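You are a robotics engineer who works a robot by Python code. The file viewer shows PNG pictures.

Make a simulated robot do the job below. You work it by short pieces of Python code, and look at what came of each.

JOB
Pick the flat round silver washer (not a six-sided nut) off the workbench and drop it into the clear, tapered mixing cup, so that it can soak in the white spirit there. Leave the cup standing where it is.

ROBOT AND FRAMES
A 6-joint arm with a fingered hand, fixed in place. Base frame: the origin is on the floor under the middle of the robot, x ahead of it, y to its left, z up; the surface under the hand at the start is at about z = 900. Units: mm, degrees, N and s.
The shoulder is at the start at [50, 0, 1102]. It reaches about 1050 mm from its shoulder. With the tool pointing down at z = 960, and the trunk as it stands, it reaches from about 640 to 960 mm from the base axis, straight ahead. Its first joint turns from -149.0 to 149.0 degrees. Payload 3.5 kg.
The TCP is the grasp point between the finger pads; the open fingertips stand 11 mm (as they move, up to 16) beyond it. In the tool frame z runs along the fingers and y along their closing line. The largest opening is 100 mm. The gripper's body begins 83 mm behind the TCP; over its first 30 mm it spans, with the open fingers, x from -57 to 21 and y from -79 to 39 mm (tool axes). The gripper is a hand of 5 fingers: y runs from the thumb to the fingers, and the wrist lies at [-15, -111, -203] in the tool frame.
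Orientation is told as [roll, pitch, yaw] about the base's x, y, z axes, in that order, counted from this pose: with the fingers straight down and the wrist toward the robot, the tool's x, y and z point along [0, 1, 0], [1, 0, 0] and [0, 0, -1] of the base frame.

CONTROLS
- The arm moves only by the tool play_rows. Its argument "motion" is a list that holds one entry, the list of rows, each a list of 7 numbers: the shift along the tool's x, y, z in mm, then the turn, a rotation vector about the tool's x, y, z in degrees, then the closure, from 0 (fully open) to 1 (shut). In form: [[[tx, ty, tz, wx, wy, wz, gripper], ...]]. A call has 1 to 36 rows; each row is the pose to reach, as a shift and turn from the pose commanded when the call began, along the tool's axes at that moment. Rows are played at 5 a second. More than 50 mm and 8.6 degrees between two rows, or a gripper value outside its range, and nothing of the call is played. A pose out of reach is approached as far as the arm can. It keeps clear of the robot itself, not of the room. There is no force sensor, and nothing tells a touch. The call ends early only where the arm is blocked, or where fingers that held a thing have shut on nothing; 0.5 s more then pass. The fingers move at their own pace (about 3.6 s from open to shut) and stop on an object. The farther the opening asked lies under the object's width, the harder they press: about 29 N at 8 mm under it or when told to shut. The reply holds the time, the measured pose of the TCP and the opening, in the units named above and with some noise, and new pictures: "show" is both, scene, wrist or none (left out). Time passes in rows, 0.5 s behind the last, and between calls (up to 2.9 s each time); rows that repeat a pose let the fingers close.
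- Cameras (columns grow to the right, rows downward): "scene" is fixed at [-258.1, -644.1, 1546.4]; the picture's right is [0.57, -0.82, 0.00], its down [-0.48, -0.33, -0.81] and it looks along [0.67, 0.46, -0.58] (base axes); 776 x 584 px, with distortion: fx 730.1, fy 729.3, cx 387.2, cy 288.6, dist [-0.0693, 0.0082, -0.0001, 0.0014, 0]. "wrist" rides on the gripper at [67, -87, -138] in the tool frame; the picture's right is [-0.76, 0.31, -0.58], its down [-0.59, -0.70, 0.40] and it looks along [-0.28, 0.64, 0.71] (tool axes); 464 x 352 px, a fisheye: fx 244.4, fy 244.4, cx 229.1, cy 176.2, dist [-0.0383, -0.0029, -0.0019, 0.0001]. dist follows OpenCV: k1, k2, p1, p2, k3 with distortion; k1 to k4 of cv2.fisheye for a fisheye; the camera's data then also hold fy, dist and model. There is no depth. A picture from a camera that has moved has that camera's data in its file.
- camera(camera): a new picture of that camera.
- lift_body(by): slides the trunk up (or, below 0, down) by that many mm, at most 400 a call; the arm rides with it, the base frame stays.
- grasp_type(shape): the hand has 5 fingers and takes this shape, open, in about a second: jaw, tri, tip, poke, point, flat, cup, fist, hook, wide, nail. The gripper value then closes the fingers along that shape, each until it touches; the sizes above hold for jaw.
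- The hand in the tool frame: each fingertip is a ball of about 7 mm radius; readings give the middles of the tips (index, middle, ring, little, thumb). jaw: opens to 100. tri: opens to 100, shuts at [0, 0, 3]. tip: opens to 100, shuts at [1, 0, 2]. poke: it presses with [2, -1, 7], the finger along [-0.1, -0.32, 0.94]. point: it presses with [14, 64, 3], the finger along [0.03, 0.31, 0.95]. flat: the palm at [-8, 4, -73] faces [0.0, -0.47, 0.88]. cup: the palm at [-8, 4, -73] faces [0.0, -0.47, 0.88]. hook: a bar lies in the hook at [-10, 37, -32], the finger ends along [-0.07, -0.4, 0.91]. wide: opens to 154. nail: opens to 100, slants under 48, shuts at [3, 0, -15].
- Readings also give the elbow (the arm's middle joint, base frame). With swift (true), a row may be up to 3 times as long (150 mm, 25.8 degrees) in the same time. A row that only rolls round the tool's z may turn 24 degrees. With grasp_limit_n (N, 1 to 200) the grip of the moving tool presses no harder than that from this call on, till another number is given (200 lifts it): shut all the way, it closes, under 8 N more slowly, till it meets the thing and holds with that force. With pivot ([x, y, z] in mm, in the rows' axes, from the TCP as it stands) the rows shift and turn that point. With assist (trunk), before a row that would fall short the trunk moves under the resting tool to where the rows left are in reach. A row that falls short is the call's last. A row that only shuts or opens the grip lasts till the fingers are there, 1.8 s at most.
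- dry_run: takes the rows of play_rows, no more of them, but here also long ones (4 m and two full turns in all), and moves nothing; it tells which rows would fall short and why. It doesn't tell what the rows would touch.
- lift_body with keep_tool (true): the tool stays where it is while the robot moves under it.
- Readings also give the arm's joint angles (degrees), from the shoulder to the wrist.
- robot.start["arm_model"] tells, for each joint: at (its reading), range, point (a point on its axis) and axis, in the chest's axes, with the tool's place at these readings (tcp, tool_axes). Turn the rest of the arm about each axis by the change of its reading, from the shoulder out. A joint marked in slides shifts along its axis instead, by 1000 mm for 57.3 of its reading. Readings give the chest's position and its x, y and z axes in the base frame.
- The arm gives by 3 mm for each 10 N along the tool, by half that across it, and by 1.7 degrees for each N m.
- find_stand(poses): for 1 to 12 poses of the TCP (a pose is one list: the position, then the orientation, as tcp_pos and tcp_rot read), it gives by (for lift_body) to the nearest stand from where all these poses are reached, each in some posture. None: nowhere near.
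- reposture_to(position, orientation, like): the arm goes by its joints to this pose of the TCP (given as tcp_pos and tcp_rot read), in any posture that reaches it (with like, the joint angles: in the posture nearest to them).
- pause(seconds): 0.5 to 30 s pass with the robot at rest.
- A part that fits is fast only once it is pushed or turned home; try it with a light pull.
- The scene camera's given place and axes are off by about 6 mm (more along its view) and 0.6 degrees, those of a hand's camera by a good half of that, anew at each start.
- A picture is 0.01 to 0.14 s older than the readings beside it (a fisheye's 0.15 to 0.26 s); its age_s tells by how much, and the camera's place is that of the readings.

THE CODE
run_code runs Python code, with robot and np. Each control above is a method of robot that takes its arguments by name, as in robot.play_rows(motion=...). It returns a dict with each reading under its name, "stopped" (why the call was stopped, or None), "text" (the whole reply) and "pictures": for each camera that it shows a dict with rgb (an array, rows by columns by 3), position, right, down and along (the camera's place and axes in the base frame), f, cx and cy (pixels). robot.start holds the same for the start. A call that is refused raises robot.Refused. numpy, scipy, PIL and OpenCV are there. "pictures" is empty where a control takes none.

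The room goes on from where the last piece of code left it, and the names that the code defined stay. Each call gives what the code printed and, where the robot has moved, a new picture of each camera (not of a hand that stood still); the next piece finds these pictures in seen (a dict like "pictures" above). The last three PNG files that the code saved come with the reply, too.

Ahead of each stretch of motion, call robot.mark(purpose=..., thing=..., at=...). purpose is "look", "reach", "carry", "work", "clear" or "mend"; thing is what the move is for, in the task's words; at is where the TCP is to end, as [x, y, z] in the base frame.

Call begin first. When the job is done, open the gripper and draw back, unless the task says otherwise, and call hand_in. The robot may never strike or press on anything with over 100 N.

Request:
begin()

```text
The code runs in /workdir/runs/start0.
time_s: 0.0
tcp_pos: [464.4, -265.9, 1245.6]
tcp_rot: [0.0, -0.1, 0.0]
finger_gap: 99.6
shape: jaw
fingertips: [[6.1, 54.7, -0.4], [-10.9, 56.9, 4.2], [-28.2, 57.3, 0.1], [-42.8, 52.9, -21.1], [0.4, -58.0, 2.6]]
joint angles: [42.7, 129.9, 0.0, 3.4, 24.5, -99.9, -31.9]
elbow: [297.1, -229.3, 1384.2]
trunk travel left (down, up): [-597.0, 113.0]
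chest position: [-1.3, 0.4, 1102.3]
chest axes: [[1.0, 0.0004, 0.0011], [-0.0004, 1.0, 0.0], [-0.0011, 0.0, 1.0]]
at 0 s; pictures: scene, wrist
```

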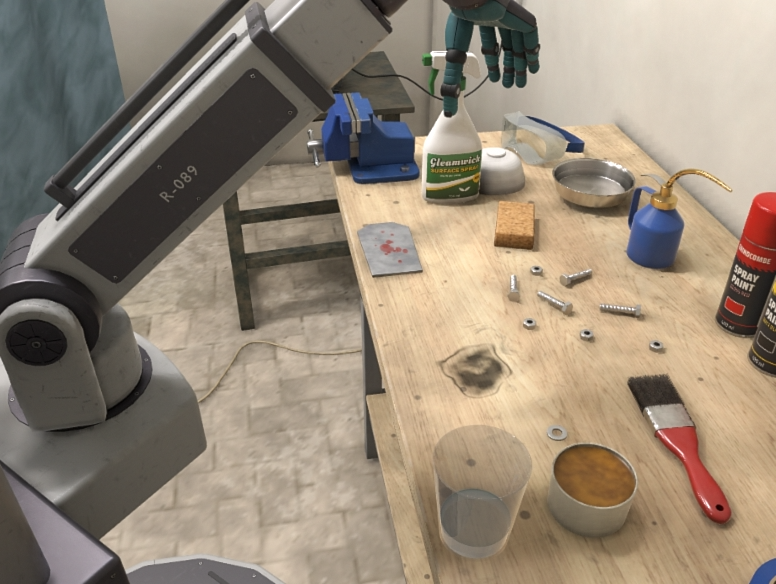

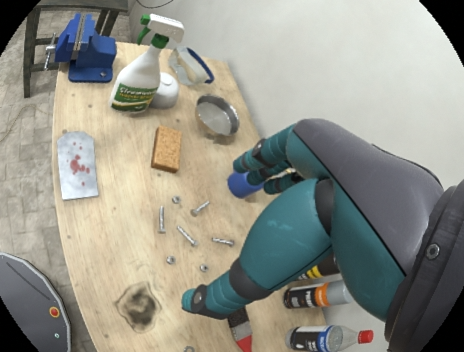

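```python
import cv2
from PIL import Image
s=robot.start
print({k:v for k,v in s.items() if k not in('pictures',)})
for k,p in s['pictures'].items():
    print(k,{a:b for a,b in p.items() if a!='rgb'})
def ray(p,u,v):
    K=np.array([[p['f'],0,p['cx']],[0,p.get('fy',p['f']),p['cy']],[0,0,1]],float)
    d=np.array(p['dist'],float)
    pt=np.array([[[u,v]]],float)
    if 'fish' in str(p.get('model')): n=cv2.fisheye.undistortPoints(pt,K,d)[0,0]
    else: n=cv2.undistortPoints(pt,K,d)[0,0]
    r=n[0]*np.array(p['right'])+n[1]*np.array(p['down'])+np.array(p['along'])
    return np.array(p['position'],float),r/np.linalg.norm(r)
def onz(p,u,v,z=900):
    o,r=ray(p,u,v); return o+r*(z-o[2])/r[2]
def proj(p,P):
    K=np.array([[p['f'],0,p['cx']],[0,p.get('fy',p['f']),p['cy']],[0,0,1]],float)
    d=np.array(p['dist'],float)
    R=np.array([p['right'],p['down'],p['along']],float)
    X=(np.atleast_2d(P)-np.array(p['position']))@R.T
    if 'fish' in str(p.get('model')): q=cv2.fisheye.projectPoints(X[None],np.zeros(3),np.zeros(3),K,d)[0]
    else: q=cv2.projectPoints(X,np.zeros(3),np.zeros(3),K,d)[0]
    return q.reshape(-1,2)
def crop(p,box,sc,name):
    im=Image.fromarray(p['rgb']).crop(box); im=im.resize((im.width*sc,im.height*sc),Image.BICUBIC); im.save(name)
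S0=s['pictures']['scene'];W0=s['pictures']['wrist']
crop(S0,(410,380,670,584),4,'a.png')
crop(S0,(490,250,690,370),5,'b.png')
crop(W0,(0,0,464,352),3,'c.png')
print(onz(S0,556.5,433),onz(S0,474,525),onz(S0,588,503))
print(onz(W0,189,349))
```

```text
{'stopped': None, 'text': 'time_s: 0.0\ntcp_pos: [464.4, -265.9, 1245.6]\ntcp_rot: [0.0, -0.1, 0.0]\nfinger_gap: 99.6\nshape: jaw\nfingertips: [[6.1, 54.7, -0.4], [-10.9, 56.9, 4.2], [-28.2, 57.3, 0.1], [-42.8, 52.9, -21.1], [0.4, -58.0, 2.6]]\njoint angles: [42.7, 129.9, 0.0, 3.4, 24.5, -99.9, -31.9]\nelbow: [297.1, -229.3, 1384.2]\ntrunk travel left (down, up): [-597.0, 113.0]\nchest position: [-1.3, 0.4, 1102.3]\nchest axes: [[1.0, 0.0004, 0.0011], [-0.0004, 1.0, 0.0], [-0.0011, 0.0, 1.0]]', 'time_s': 0.0, 'tcp_pos': [464.4, -265.9, 1245.6], 'tcp_rot': [0.0, -0.1, 0.0], 'finger_gap': 99.6, 'shape': 'jaw', 'fingertips': [[6.1, 54.7, -0.4], [-10.9, 56.9, 4.2], [-28.2, 57.3, 0.1], [-42.8, 52.9, -21.1], [0.4, -58.0, 2.6]], 'joint angles': [42.7, 129.9, 0.0, 3.4, 24.5, -99.9, -31.9], 'elbow': [297.1, -229.3, 1384.2], 'trunk travel left (down, up)': [-597.0, 113.0], 'chest position': [-1.3, 0.4, 1102.3], 'chest axes': [[1.0, 0.0004, 0.0011], [-0.0004, 1.0, 0.0], [-0.0011, 0.0, 1.0]], 'arm_model': {'at': [42.7, 129.86, 0.0, 3.42, 24.48, -99.92, -31.9], 'range': [[-147.0, 147.0], [38.0, 138.0], [0.0, 0.0], [0.0, 19.0], [-164.0, 164.0], [-115.0, 115.0], [-172.0, 172.0]], 'point': [[51.1, 0.0, -129.8], [51.3, 0.0, 0.2], [254.6, -187.4, 230.8], [299.7, -228.9, 281.8], [299.7, -228.9, 281.8], [356.1, -281.0, 345.8], [395.2, -281.0, 293.9]], 'axis': [[-0.0011, 0.0, -1.0], [-0.6781, -0.735, 0.0007], [0.0, 0.0, 0.0], [0.5649, -0.5205, 0.6403], [0.5649, -0.5205, 0.6403], [-0.4223, -0.849, -0.3177], [0.601, 0.0001, -0.7993]], 'slides': [False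, False, False, True, False, False, False], 'tcp': [467.1, -266.0, 142.8], 'tool_axes': [[-0.0001, 1.0, 0.0001], [1.0, 0.0001, -0.001], [-0.001, 0.0001, -1.0]]}}
scene {'position': array([-258.1, -644.1, 1546.4]), 'right': array([ 0.5699, -0.8217,  0.    ]), 'down': array([-0.479 , -0.3322, -0.8125]), 'along': array([ 0.6676,  0.463 , -0.583 ]), 'f': 730.1, 'cx': 387.2, 'cy': 288.6, 'fy': 729.3, 'dist': array([-0.0693,  0.0082, -0.0001,  0.0014,  0.    ]), 'model': 'radial', 'age_s': 0.047}
wrist {'position': array([ 377.1, -199.1, 1383.3]), 'right': array([ 0.3074, -0.7564,  0.5774]), 'down': array([-0.7027, -0.5896, -0.3982]), 'along': array([ 0.6416, -0.2833, -0.7127]), 'f': 244.4, 'cx': 229.1, 'cy': 176.2, 'fy': 244.4, 'dist': array([-0.0383, -0.0029, -0.0019,  0.0001]), 'model': 'fisheye', 'age_s': 0.207}
[ 353.78116769 -465.9405851   900.        ] [ 183.20144834 -448.9938409   900.        ] [ 277.85454683 -537.39351727  900.        ]
[ 356.69734986 -464.82548209  900.        ]
at 0 s; pictures: a.png, b.png, c.png
```

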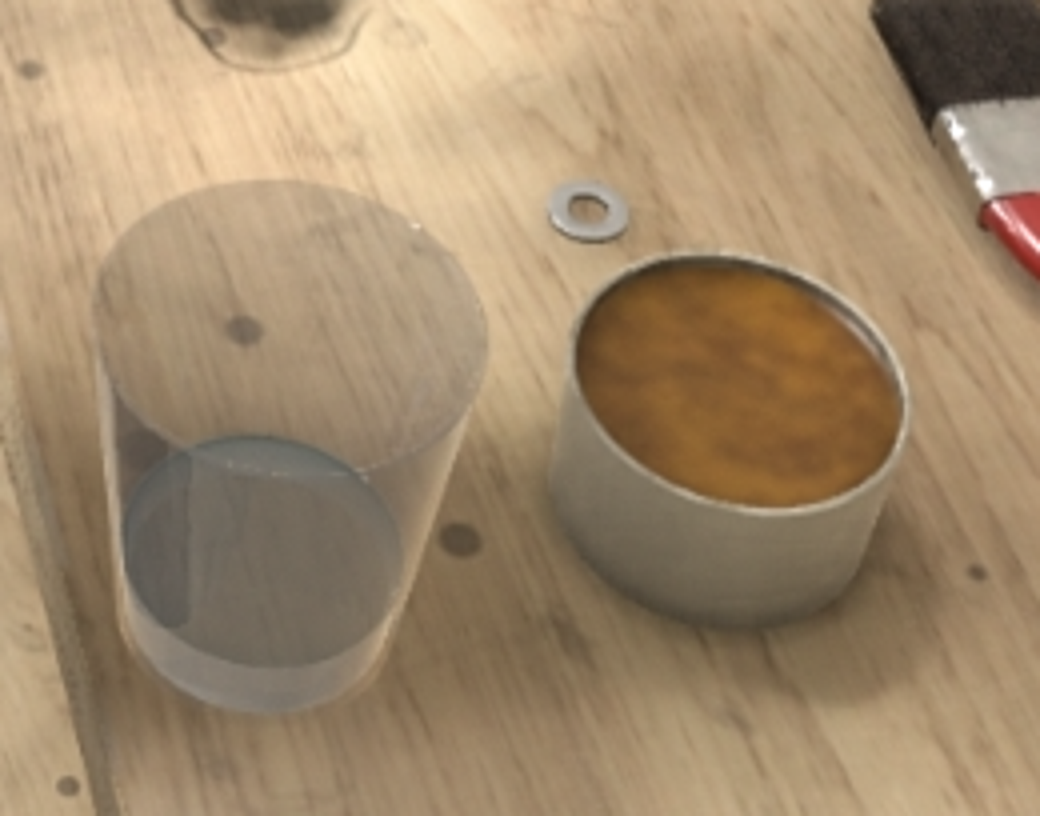

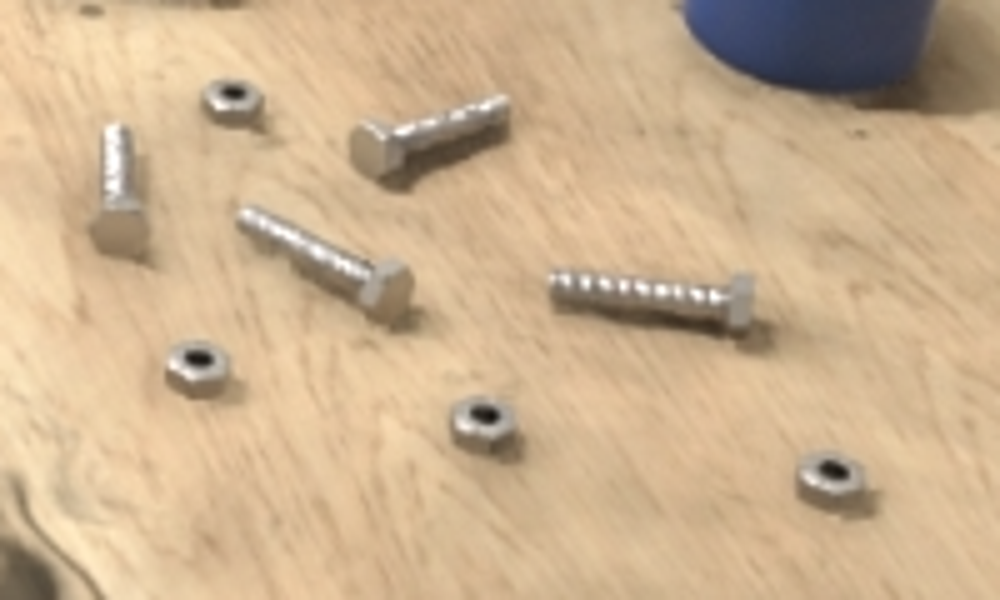

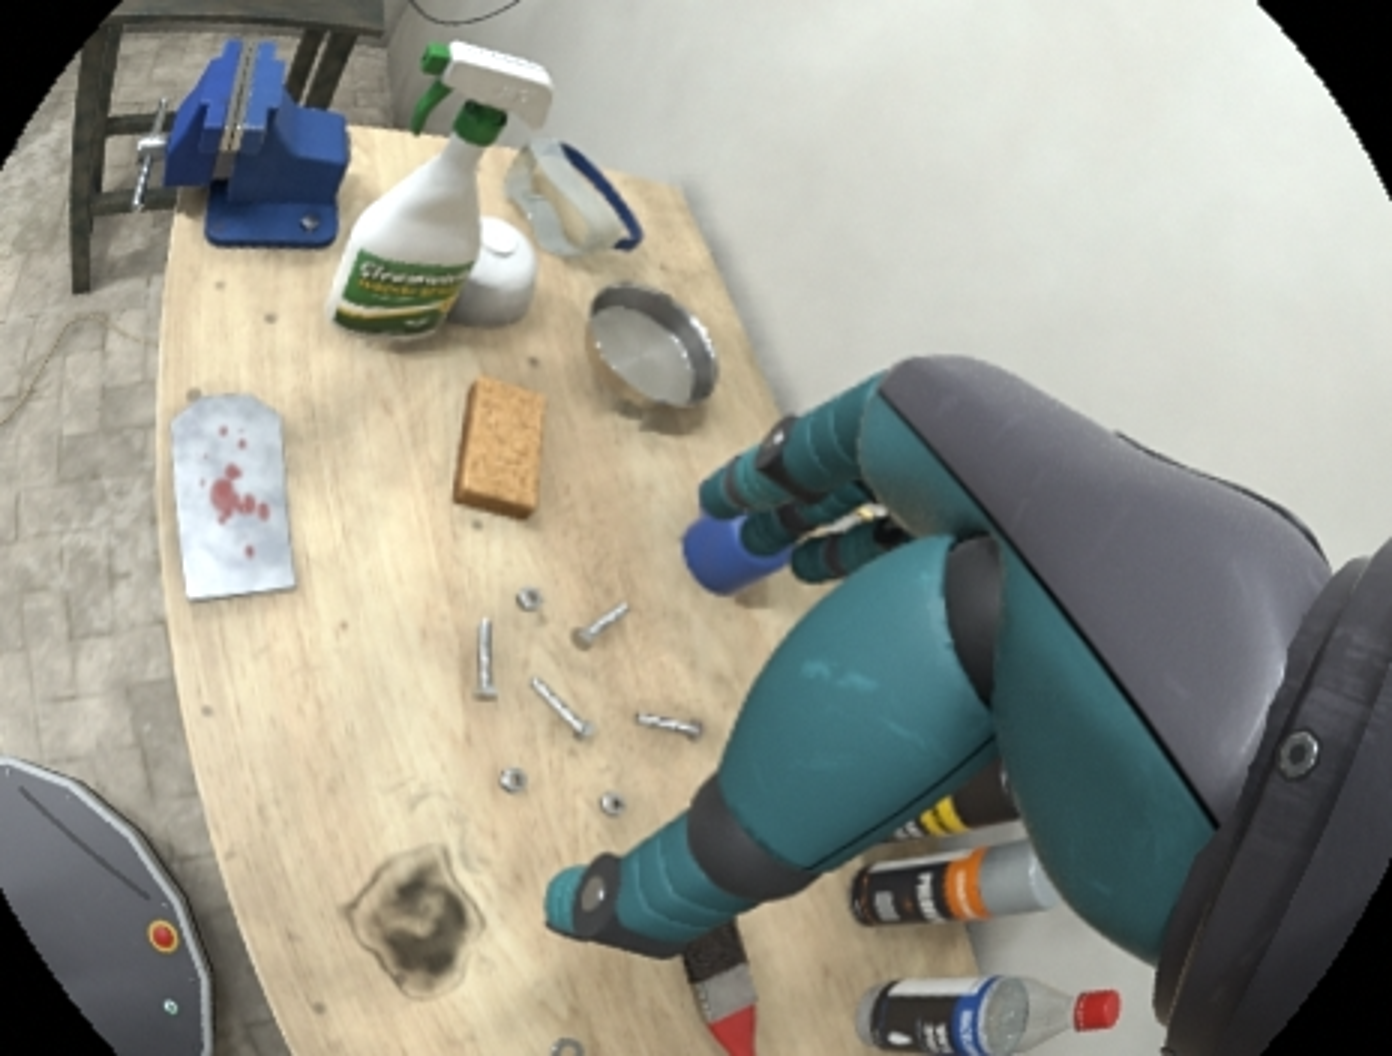

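```python
from scipy.optimize import least_squares
from scipy.spatial.transform import Rotation as Rot
def tri(obs):
    A=np.zeros((3,3));b=np.zeros(3);L=[]
    for p,u,v in obs:
        o,r=ray(p,u,v);M=np.eye(3)-np.outer(r,r);A+=M;b+=M@o;L.append((M,o))
    X=np.linalg.solve(A,b);return X,[np.linalg.norm(M@(X-o)) for M,o in L]
def cp(box,sc,x,y): return box[0]+(x+.5)/sc-.5, box[1]+(y+.5)/sc-.5
for a,b in [((233,100),(528,599)),((197,366),(512,779)),((483,422),(612,803))]:
    print(tri([(S0,*cp((490,250),5,*a)),(W0,*cp((0,0),3,*b))]))
def circ(p,pts,z):
    P=np.array([onz(p,u,v,z)[:2] for u,v in pts])
    r=least_squares(lambda x:np.linalg.norm(P-x[:2],axis=1)-x[2],[*P.mean(0),20]);return r.x.round(1),np.abs(r.fun).max().round(2)
A=lambda L:[cp((410,380),4,*q) for q in L]
print('washer',circ(S0,A([(547,208),(588,180),(630,212),(592,240),(560,188),(620,232)]),902))
rim=A([(93,310),(130,230),(270,180),(415,227),(488,335),(440,430),(300,476),(170,440)])
for z in (980,990,1000,1010,1020,1030): print('rim',z,circ(S0,rim,z))
print('cup bottom',circ(S0,A([(130,645),(180,692),(260,714),(340,698),(385,650)]),900))
tin=A([(572,350),(610,282),(705,253),(830,295),(908,400),(870,482),(770,514),(640,465)])
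for z in (940,950,960): print('tin',z,circ(S0,tin,z))
print('tinb',circ(S0,A([(552,490),(590,565),(660,610),(740,626),(820,605),(860,560)]),900))
for yaw in (-90,-60,-45,-30,0,30,45):
    print(yaw,robot.find_stand(poses=[[355,-465,905,0,0,yaw],[355,-465,1080,0,0,yaw],[185,-449,1040,0,0,yaw]])['text'])
```

```text
(array([ 655.46303605, -294.37201261,  900.66219565]), [np.float64(1.726160786039648), np.float64(1.7261607860394423)])
(array([ 524.6660078 , -345.21761439,  902.05933991]), [np.float64(1.3058787670100347), np.float64(1.3058787670101148)])
(array([ 547.6924566 , -422.85512788,  902.12432841]), [np.float64(0.7737240105623053), np.float64(0.7737240105622109)])
washer (array([ 353.5, -466.2,   12. ]), np.float64(0.63))
rim 980 (array([ 201.4, -440.8,   48.8]), np.float64(1.26))
rim 990 (array([ 193.3, -444.4,   47.9]), np.float64(1.23))
rim 1000 (array([ 185.2, -448. ,   47.1]), np.float64(1.21))
rim 1010 (array([ 177.1, -451.6,   46.2]), np.float64(1.19))
rim 1020 (array([ 168.9, -455.2,   45.4]), np.float64(1.17))
rim 1030 (array([ 160.8, -458.8,   44.5]), np.float64(1.14))
cup bottom (array([ 179.7, -449.8,   37. ]), np.float64(0.33))
tin 940 (array([ 284. , -534.8,   43.5]), np.float64(1.0))
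tin 950 (array([ 275.1, -536.6,   42.8]), np.float64(0.98))
tin 960 (array([ 266.2, -538.4,   42.1]), np.float64(0.97))
tinb (array([ 276.6, -536.1,   42.3]), np.float64(0.36))
-90 by: -200.0
-60 by: -200.0
-45 by: -200.0
-30 by: -200.0
0 by: None
30 by: None
45 by: None
at 0 s; pictures: scene, wrist
```

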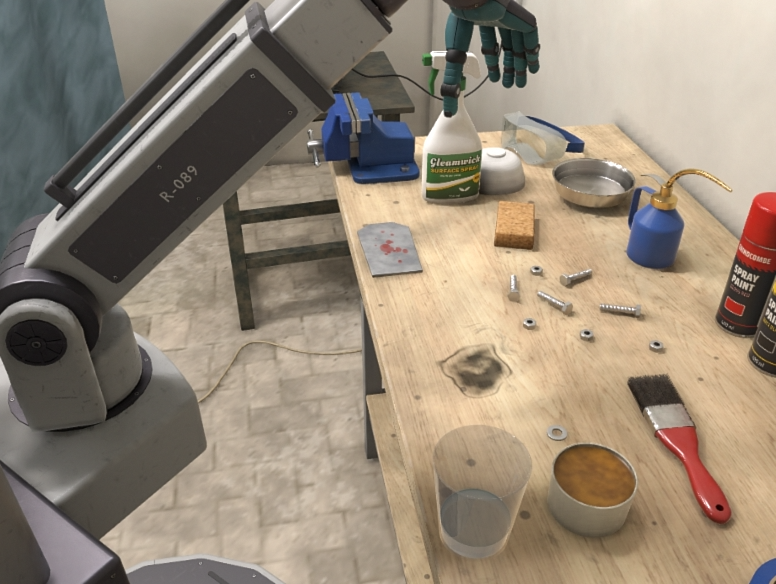

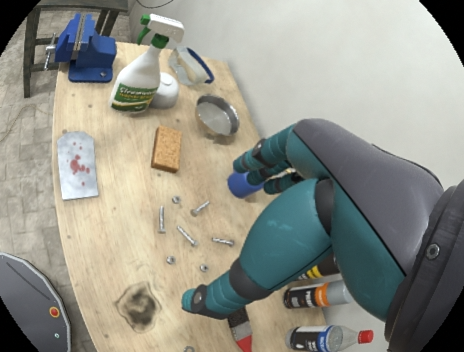

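```python
print([onz(S0,*q).round() for q in [(335,180),(370,330),(435,580)]])
robot.mark(purpose="reach",thing="flat round silver washer",at=[354,-466,904])
r=robot.grasp_type(shape="nail");print(r['text'])
r=robot.lift_body(by=-200);print(r['text'])
```

```text
[array([719., 156., 900.]), array([ 386., -168.,  900.]), array([ 105., -449.,  900.])]
time_s: 0.9
tcp_pos: [464.2, -266.3, 1245.9]
tcp_rot: [0.0, -0.1, 0.0]
finger_gap: 99.5
shape: nail
fingertips: [[0.9, 54.7, 0.2], [-8.8, -10.0, -28.5], [-24.6, -14.7, -35.3], [-35.1, -14.2, -41.7], [0.4, -58.0, 2.6]]
joint angles: [42.7, 129.9, 0.0, 3.4, 24.5, -99.9, -31.9]
elbow: [297.1, -229.3, 1384.2]
trunk travel left (down, up): [-597.0, 113.0]
chest position: [-1.3, 0.4, 1102.3]
chest axes: [[1.0, 0.0, 0.0012], [0.0, 1.0, 0.0], [-0.0012, 0.0, 1.0]]
time_s: 3.8
tcp_pos: [464.4, -265.4, 1045.9]
tcp_rot: [0.0, -0.1, 0.0]
finger_gap: 99.5
shape: nail
fingertips: [[0.9, 54.7, 0.2], [-9.3, -12.3, -32.0], [-23.9, -17.7, -41.1], [-34.1, -16.0, -49.1], [0.4, -58.0, 2.6]]
joint angles: [42.7, 129.7, 0.0, 3.3, 24.5, -99.7, -32.0]
elbow: [297.8, -230.9, 1186.0]
trunk travel left (down, up): [-397.0, 313.0]
chest position: [-1.1, -1.1, 904.7]
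chest axes: [[1.0, 0.0, 0.0011], [0.0, 1.0, 0.0], [-0.0011, 0.0, 1.0]]
at 4 s; pictures: scene, wrist
```

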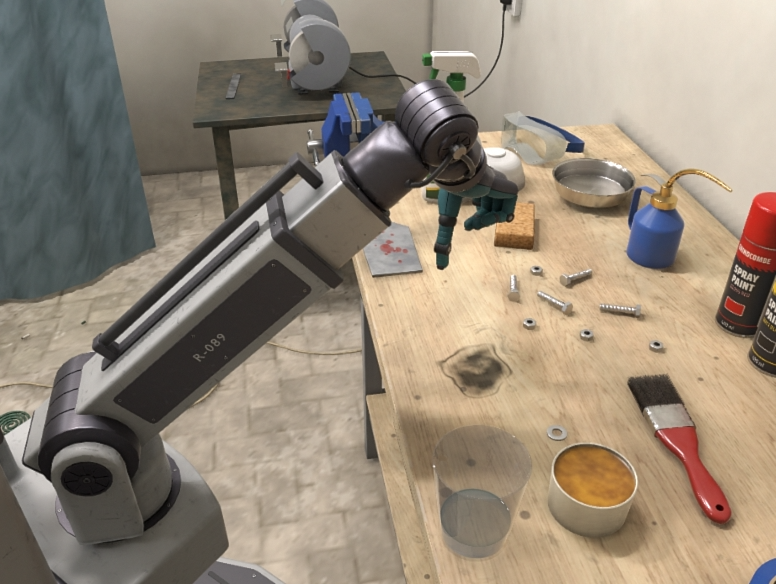

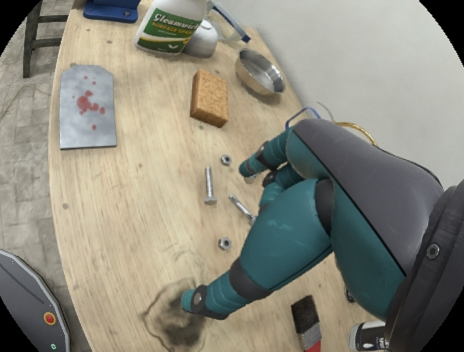

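```python
S1,W1=seen['scene'],seen['wrist']
R0=np.array([[0,1,0],[1,0,0],[0,0,-1]],float).T
def Rof(rpy): return Rot.from_euler('xyz',rpy,degrees=True).as_matrix()@R0
cmd={'p':np.array([464.4,-265.9,1045.7]),'rpy':np.array([0,0,0.]),'g':0.}
def rows_for(poses):
    Rc=Rof(cmd['rpy']);out=[]
    for p,rpy,g in poses:
        t=Rc.T@(np.array(p)-cmd['p']);w=Rot.from_matrix(Rc.T@Rof(rpy)).as_rotvec(degrees=True)
        out.append([*map(float,t),*map(float,w),float(g)])
    return out
def play(poses,**k):
    r=robot.play_rows(motion=[rows_for(poses)],**k)
    cmd['p']=np.array(poses[-1][0],float);cmd['rpy']=np.array(poses[-1][1],float);cmd['g']=poses[-1][2]
    print(r['stopped'],r['text']);return r
sm=lambda t:t*t*(3-2*t)
def line(p,rpy,g,n):
    p=np.array(p,float);rpy=np.array(rpy,float)
    return [(cmd['p']+(p-cmd['p'])*sm(i/n),cmd['rpy']+(rpy-cmd['rpy'])*sm(i/n),cmd['g']+(g-cmd['g'])*i/n) for i in range(1,n+1)]
P=line([354,-466,945],[0,0,-50],0.66,14)
d=robot.dry_run(motion=[rows_for(P+[([354,-466,895],[0,0,-50],.66)])]);print(d['text'])
```

```text
every row is in reach
fingertips at the last pose, as now bent (base frame): [[391.0, -508.0, 895.0], [341.0, -463.0, 927.0], [326.0, -468.0, 936.0], [319.0, -476.0, 944.0], [318.0, -422.0, 892.0]]
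at 4 s; pictures: scene, wrist
```

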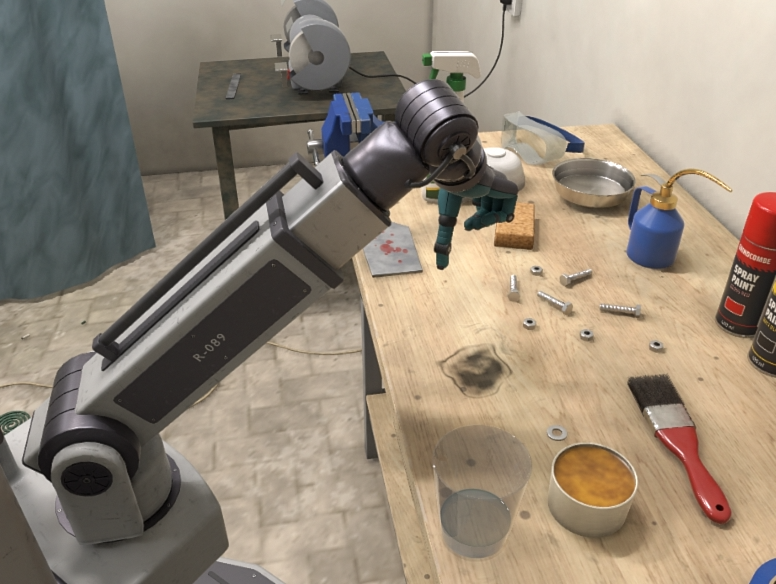

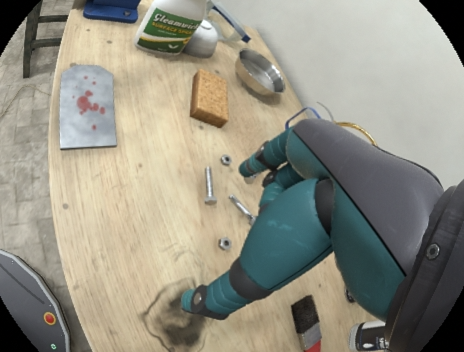

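```python
r=play(P)
W2=robot.camera(camera='wrist')['pictures']['wrist'];S2=robot.camera(camera='scene')['pictures']['scene']
crop(W2,(130,140,330,300),5,'a.png');crop(S2,(430,290,650,510),4,'b.png')
print(proj(W2,[354,-466,901.]))
```

```text
None time_s: 7.7
tcp_pos: [356.1, -466.3, 945.6]
tcp_rot: [0.3, 0.2, -49.8]
finger_gap: 33.4
shape: nail
fingertips: [[1.8, 24.1, -14.3], [-9.3, -12.3, -32.0], [-23.9, -17.0, -39.9], [-33.2, -16.6, -49.2], [2.0, -25.5, -15.5]]
joint angles: [60.3, 118.3, 0.0, 1.8, 6.6, -81.9, -9.3]
elbow: [229.7, -314.0, 1101.4]
joints allow a turn about the tool's z of: [90.0, -40.0]
trunk travel left (down, up): [-397.0, 313.0]
chest position: [-1.3, -1.3, 904.7]
chest axes: [[1.0, 0.0, 0.0013], [0.0, 1.0, 0.0003], [-0.0013, -0.0003, 1.0]]
[[198.11104686 235.93373649]]
at 8 s; pictures: scene, wrist, a.png, b.png
```

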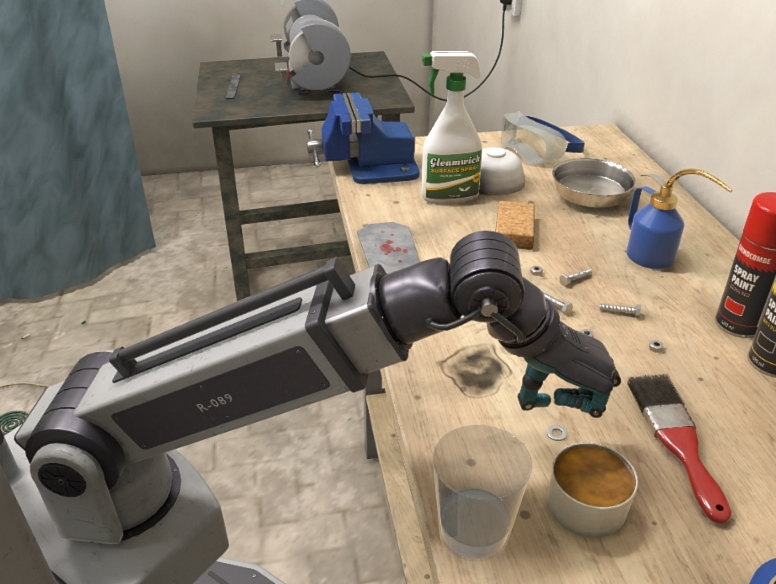

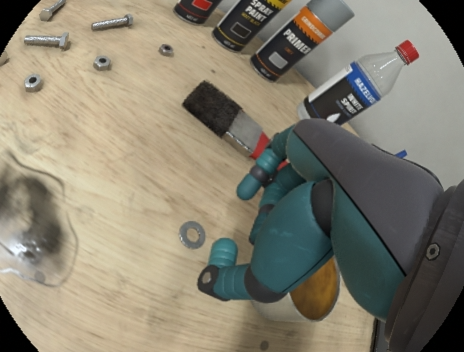

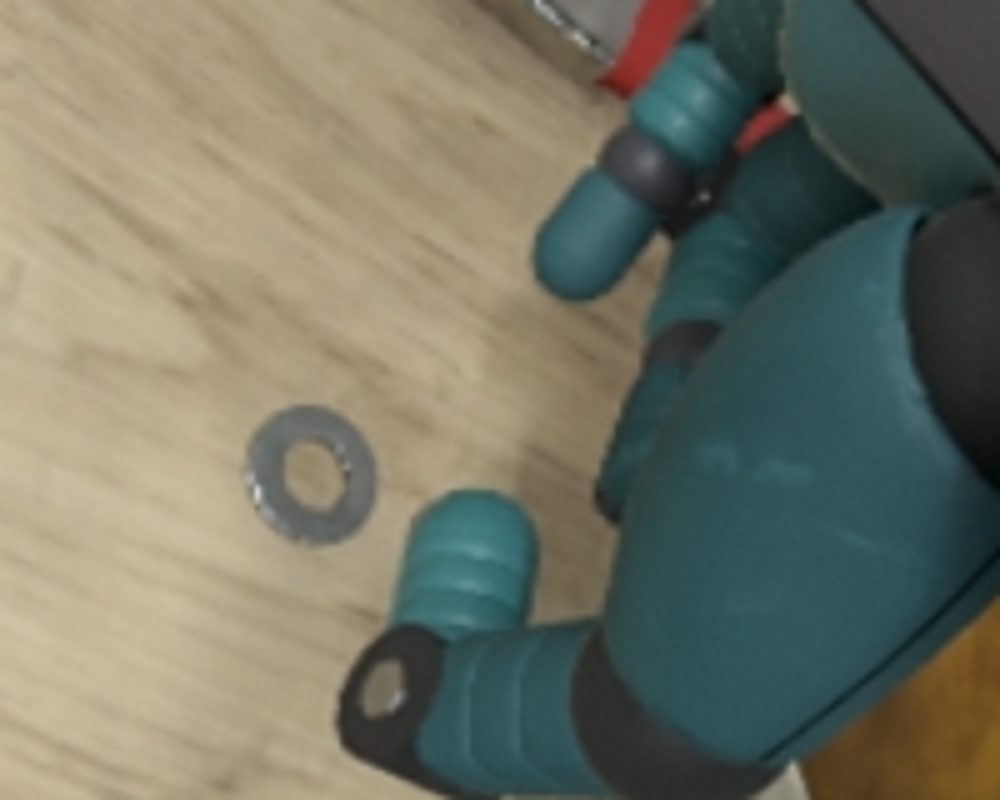

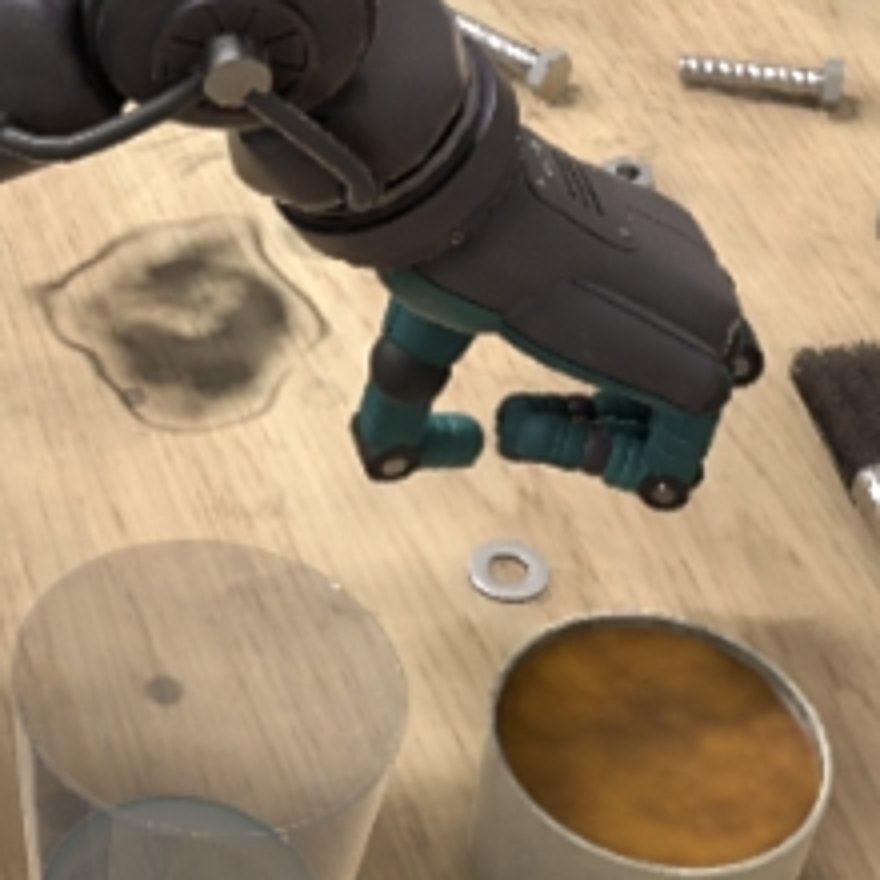

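```python
def avg(cam,n=6):
    L=[robot.camera(camera=cam) for i in range(n)]
    p=dict(L[0]['pictures'][cam])
    p['rgb']=np.mean([l['pictures'][cam]['rgb'] for l in L],0).astype(np.uint8)
    for k in('position','right','down','along'): p[k]=np.mean([l['pictures'][cam][k] for l in L],0)
    print([l.get('tcp_pos') for l in L],[l.get('tcp_rot') for l in L])
    return p
W2=avg('wrist',3)
print({k:v for k,v in W2.items() if k!='rgb'})
crop(W1,(100,120,340,352),5,'a.png');crop(W2,(0,0,300,352),4,'b.png');crop(S0,(380,250,690,530),4,'c.png')
w=cp((130,140),5,312,475)
for z in(896,899,902,905):print(z,onz(W2,*w,z))
print(tri([(W2,*w),(S0,*cp((410,380),4,588.5,210))]))
```

```text
[None, None, None] [None, None, None]
{'position': array([ 349.5, -357.5, 1081.4]), 'right': array([-0.3817, -0.7252,  0.5732]), 'down': array([-0.9025,  0.1586, -0.4004]), 'along': array([ 0.1994, -0.6701, -0.715 ]), 'f': 244.4, 'cx': 229.1, 'cy': 176.2, 'fy': 244.4, 'dist': array([-0.0383, -0.0029, -0.0019,  0.0001]), 'model': 'fisheye', 'age_s': 0.212}
896 [ 357.05296545 -463.71634419  896.        ]
899 [ 356.93074918 -461.99763312  899.        ]
902 [ 356.80853291 -460.27892205  902.        ]
905 [ 356.68631664 -458.56021098  905.        ]
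(array([ 357.59475554, -464.16847046,  896.60111469]), [np.float64(0.8844689557629212), np.float64(0.8844689557629605)])
at 8 s; pictures: a.png, b.png, c.png
```

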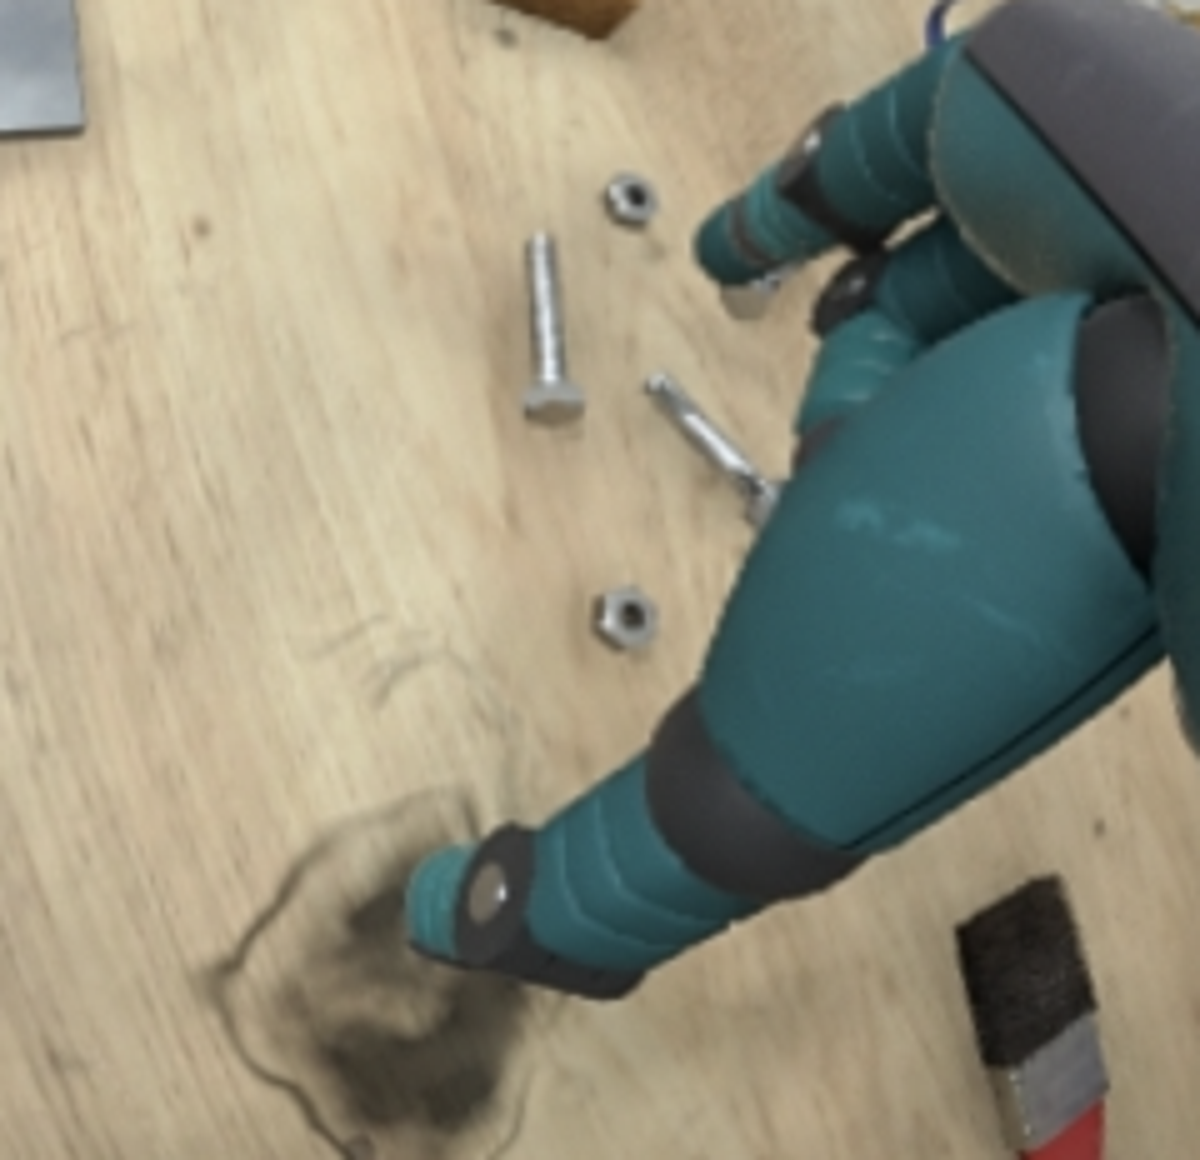

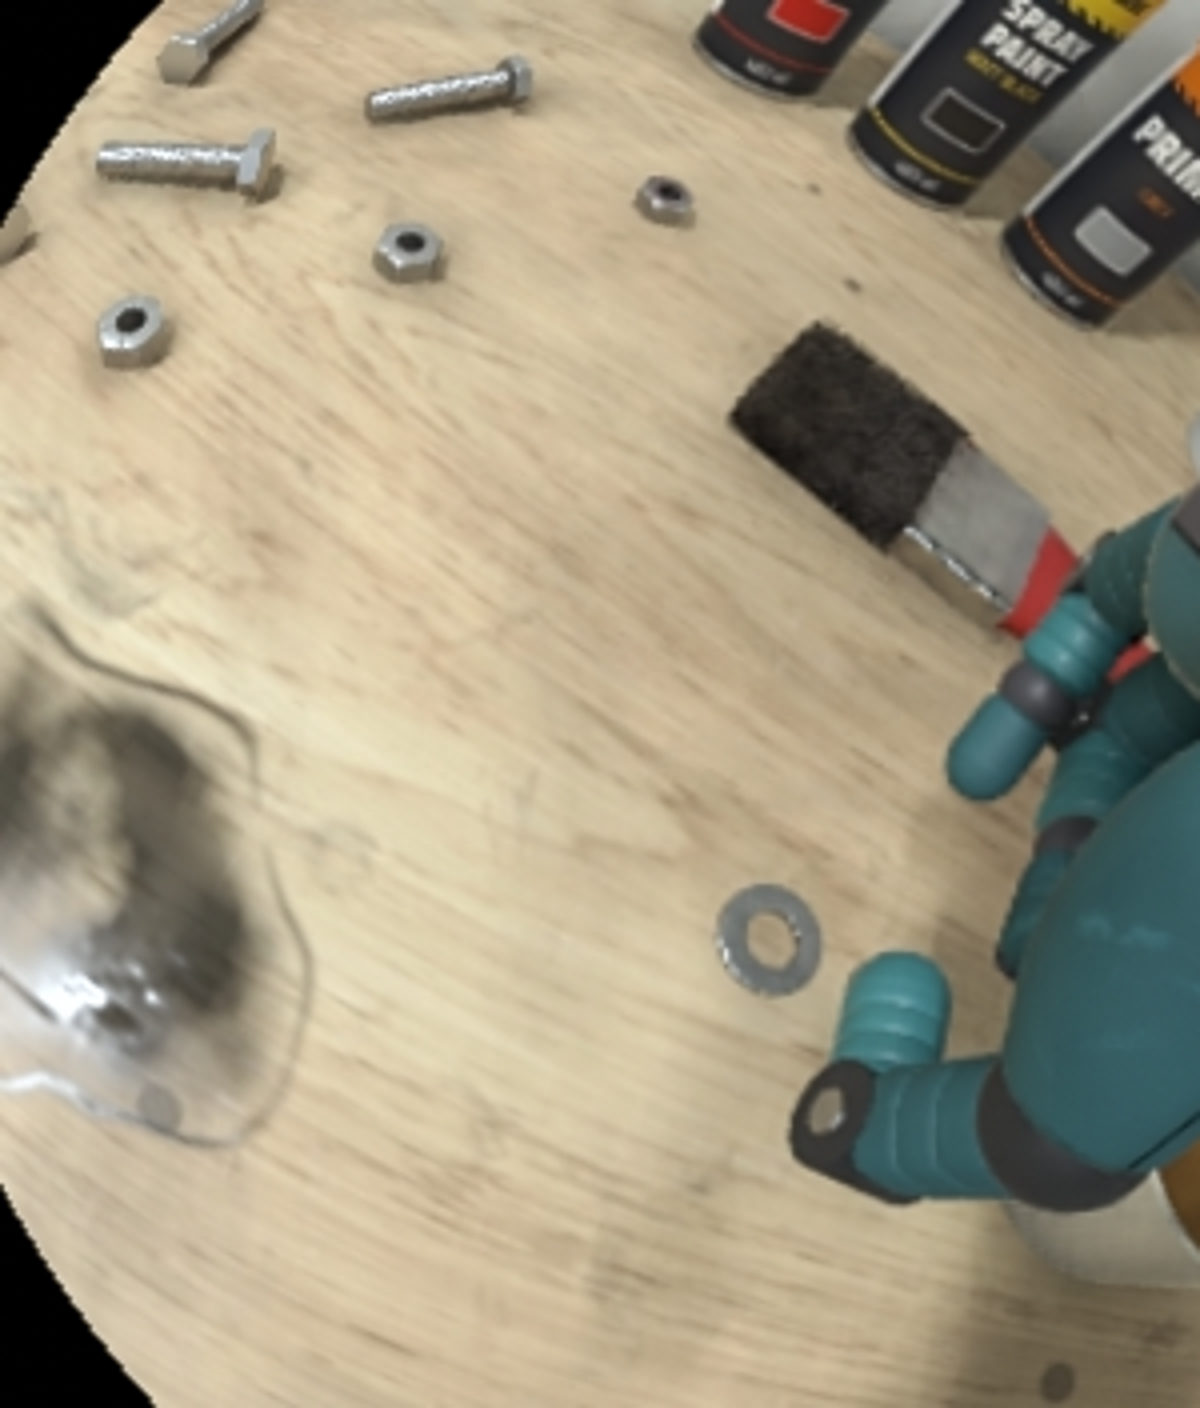

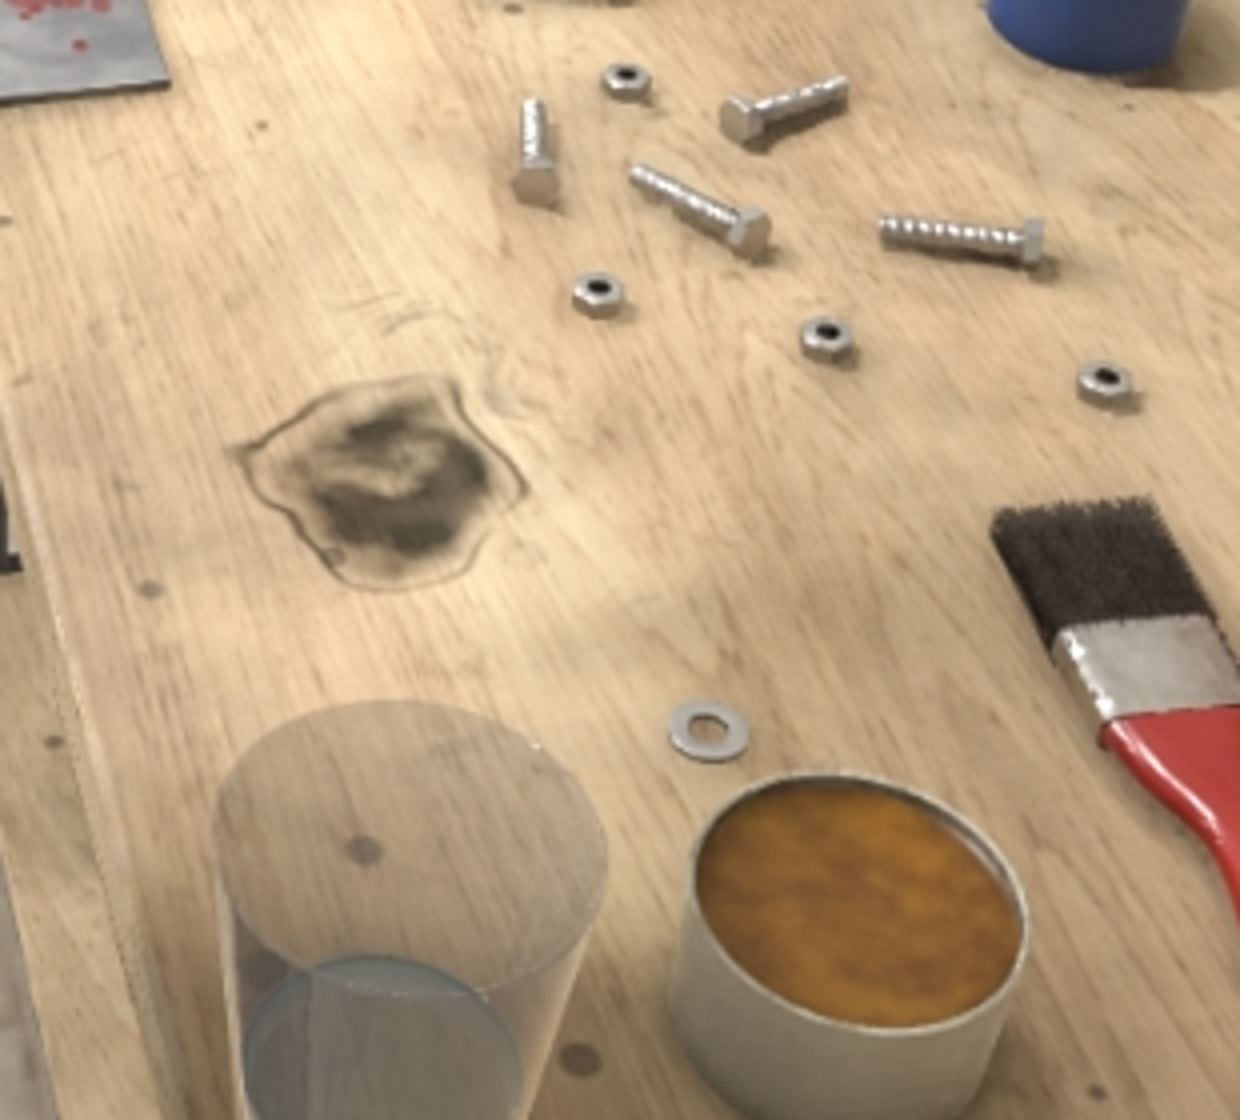

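```python
def mk(box,sc,d): return {k:np.array(cp(box,sc,*v)) for k,v in d.items()}
obs=[('s',S0,mk((380,250),4,dict(nA=(626,75),nB=(598,287),nC=(827,332),nD=(1107,376),w=(708,731),k1=(513,8),k2=(262,126),k3=(335,557),k4=(579,1059),k5=(150,589),k6=(3,220)))),
('w',W1,mk((100,120),5,dict(nA=(635,197),nB=(631,616),k1=(506,37),k2=(202,228),k3=(358,1147),k7=(1099,828),k8=(1124,712)))),
('w',W2,mk((0,0),4,dict(nB=(131,320),nC=(410,242),nD=(668,190),w=(769,939),k3=(158,1106),k4=(1057,1383),k7=(853,285),k8=(813,188)))),
('w',W0,mk((0,0),3,dict(nA=(530,598),nB=(514,778),nC=(614,803),k1=(477,525),k5=(318,1007),k6=(207,710))))]
r2=r
Rt=Rof(r['tcp_rot']);tp=np.array(r['tcp_pos'])
print('cam in tool',Rt.T@(W2['position']-tp))
tips=[tp+Rt@np.array(r['fingertips'][i]) for i in(0,4)]
print(proj(W2,tips),cp((130,140),5,577,256),cp((130,140),5,478,549),proj(S0,tips[1]),cp((430,290),4,457,440))
fixed=[(2,tips[0],cp((130,140),5,577,256)),(2,tips[1],cp((130,140),5,478,549)),(0,tips[1],cp((430,290),4,457,440))]
def adj(p,e):
    R=np.array([p['right'],p['down'],p['along']]).T
    q=dict(p);q['position']=p['position']+R@e[:3];R2=R@Rot.from_rotvec(e[3:],degrees=True).as_matrix()
    q['right'],q['down'],q['along']=R2.T;return q
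def BA(obs,fixed):
    names=sorted({k for o in obs for k in o[2]});n=len(obs)
    x0=np.r_[np.zeros(12+6*n),899,6.5,np.concatenate([[onz(o[1],*o[2][k])[:2] for o in obs if k in o[2]][0] for k in names])]
    def un(x):
        cams=[adj(o[1],(x[:6] if o[0]=='s' else x[6:12]+x[12+6*i:18+6*i])) for i,o in enumerate(obs)]
        z,h=x[12+6*n:14+6*n];xy=x[14+6*n:].reshape(-1,2)
        return cams,{k:np.r_[xy[i],z+{'n':h,'w':1.3,'k':0}[k[0]]] for i,k in enumerate(names)}
    def f(x):
        cams,pts=un(x);res=[]
        for c,o in zip(cams,obs):
            for k,uv in o[2].items(): res+=list((proj(c,pts[k])[0]-uv)/.5)
        for i,X,uv in fixed: res+=list((proj(cams[i],X)[0]-uv)/1.2)
        res+=list(x[:6]/[4,4,7,.4,.4,.4])+list(x[6:12]/[2.2,2.2,3.5,.25,.25,.25])+list(x[12:12+6*n]/np.tile([.4,.4,.4,.08,.08,.08],n))
        return np.array(res)
    s=least_squares(f,x0,loss='soft_l1',x_scale=1.0,diff_step=None);C=np.linalg.inv(s.jac.T@s.jac);sd=np.sqrt(np.diag(C))
    cams,pts=un(s.x)
    print('err',s.x[:12].round(2),'z,h',s.x[12+6*n:14+6*n].round(1),sd[12+6*n].round(2),'rms',np.sqrt((s.fun**2).mean()).round(2),'washer',pts['w'].round(1),sd[-2:].round(2))
    return cams,pts,s.x
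cams,pts,xx=BA(obs,[])
cams,pts,xx=BA(obs,fixed)
```

```text
cam in tool [  65.89329196  -87.83452688 -135.15106349]
[[246.83133809 186.52495981]
 [226.12326196 245.16974763]] (245.0, 190.8) (225.2, 249.4) [[542.99178126 395.39861415]] (543.875, 399.625)
err [ 0.31 -0.61  4.35  0.05 -0.03 -0.22  1.56 -0.19  4.02  0.04 -0.02  0.06] z,h [899.9   7.7] 3.87 rms 0.25 washer [ 357.5 -463.6  901.2] [1.51 1.97]
err [ 0.88 -1.73  3.88  0.09 -0.1  -0.37  1.14 -1.58  2.6   0.19  0.01 -0.05] z,h [901.1   8. ] 1.36 rms 0.31 washer [ 359.  -462.8  902.4] [0.74 1.  ]
at 8 s; pictures: none, as the robot has not moved
```

```python
def camR(p): return np.array([p['right'],p['down'],p['along']]).T
Rs=Rof(s['tcp_rot']);Rct=Rs.T@camR(W0);pct=Rs.T@(W0['position']-np.array(s['tcp_pos']));print(pct)
def tcp_from(p):
    Rt=camR(p)@Rct.T;return p['position']-Rt@pct,Rt
for p in [W1,W2]+[robot.camera(camera='wrist')['pictures']['wrist'] for i in range(3)]:
    a,b=tcp_from(p);print(a.round(1),Rot.from_matrix(b@R0.T).as_euler('xyz',degrees=True).round(2))
print(robot.camera(camera='wrist')['text'])
tp,Rt=tcp_from(W2)
tips=[tp+Rt@np.array(r['fingertips'][i]) for i in(0,4)];print(tips)
fixed=[(2,tips[0],cp((130,140),5,577,256)),(2,tips[1],cp((130,140),5,478,549)),(0,tips[1],cp((430,290),4,457,440))]
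print(proj(W2,tips),proj(S0,tips[1]),[f[2] for f in fixed])
cams,pts,xx=BA(obs,fixed)
print(circ(cams[2],[cp((130,140),5,*q) for q in [(245,470),(305,404),(378,478),(318,547),(265,422),(358,428),(265,522),(360,527)]],pts['w'][2]))
```

```text
[  66.8         -87.05953532 -137.85215744]
[ 464.2 -266.4 1045.1] [ 0.08 -0.26  0.01]
[ 355.2 -466.7  943.3] [ 2.900e-01 -3.000e-02 -4.985e+01]
[ 355.2 -466.7  943.3] [ 2.900e-01 -3.000e-02 -4.985e+01]
[ 355.2 -466.7  943.3] [ 2.900e-01 -3.000e-02 -4.985e+01]
[ 355.2 -466.7  943.3] [ 2.900e-01 -3.000e-02 -4.985e+01]
taken
[array([ 372.01712506, -484.01065647,  957.58292775]), array([ 340.18376054, -445.97511379,  958.7559467 ])]
[[245.79567659 188.79847677]
 [224.89036199 247.10903125]] [[542.64258492 397.54344036]] [(245.0, 190.8), (225.2, 249.4), (543.875, 399.625)]
err [ 0.34 -0.34  4.74  0.05 -0.06 -0.29  0.44 -0.28  4.2   0.12 -0.01  0.01] z,h [899.1   7.8] 1.41 rms 0.29 washer [ 358.1 -463.   900.4] [0.74 1.03]
(array([ 357.9, -463.2,   12.4]), np.float64(0.43))
at 8 s; pictures: none, as the robot has not moved
```

```python
robot.mark(purpose="reach",thing="flat round silver washer",at=[356.6,-464.8,892])
r=play(line([355.3,-464.2,902],[0,0,-50],0.66,5))
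W3=avg('wrist',3);S3=robot.camera(camera='scene')['pictures']['scene']
print(tcp_from(W3)[0])
crop(W3,(170,160,290,280),8,'a.png');crop(S3,(490,380,630,490),7,'b.png')
c3=adj(W3,xx[6:12]);print((proj(c3,pts['w'])-[170,160]+.5)*8)
```

```text
None time_s: 9.0
tcp_pos: [357.5, -464.5, 901.3]
tcp_rot: [0.3, 0.2, -49.7]
finger_gap: 33.4
shape: nail
fingertips: [[1.8, 24.1, -14.3], [-9.3, -12.3, -32.0], [-23.9, -17.0, -39.9], [-33.0, -15.4, -49.2], [2.0, -25.5, -15.5]]
joint angles: [60.1, 113.9, 0.0, 0.7, 6.5, -77.6, -9.5]
elbow: [231.1, -310.6, 1062.6]
joints allow a turn about the tool's z of: [100.0, -40.0]
trunk travel left (down, up): [-397.0, 313.0]
chest position: [-1.3, -1.4, 904.7]
chest axes: [[1.0, 0.0, 0.0013], [0.0, 1.0, 0.0003], [-0.0013, -0.0003, 1.0]]
[None, None, None] [None, None, None]
[ 358.22720942 -464.80166281  901.80038799]
[[423.83721813 527.2395788 ]]
at 9 s; pictures: scene, wrist, a.png, b.png
```

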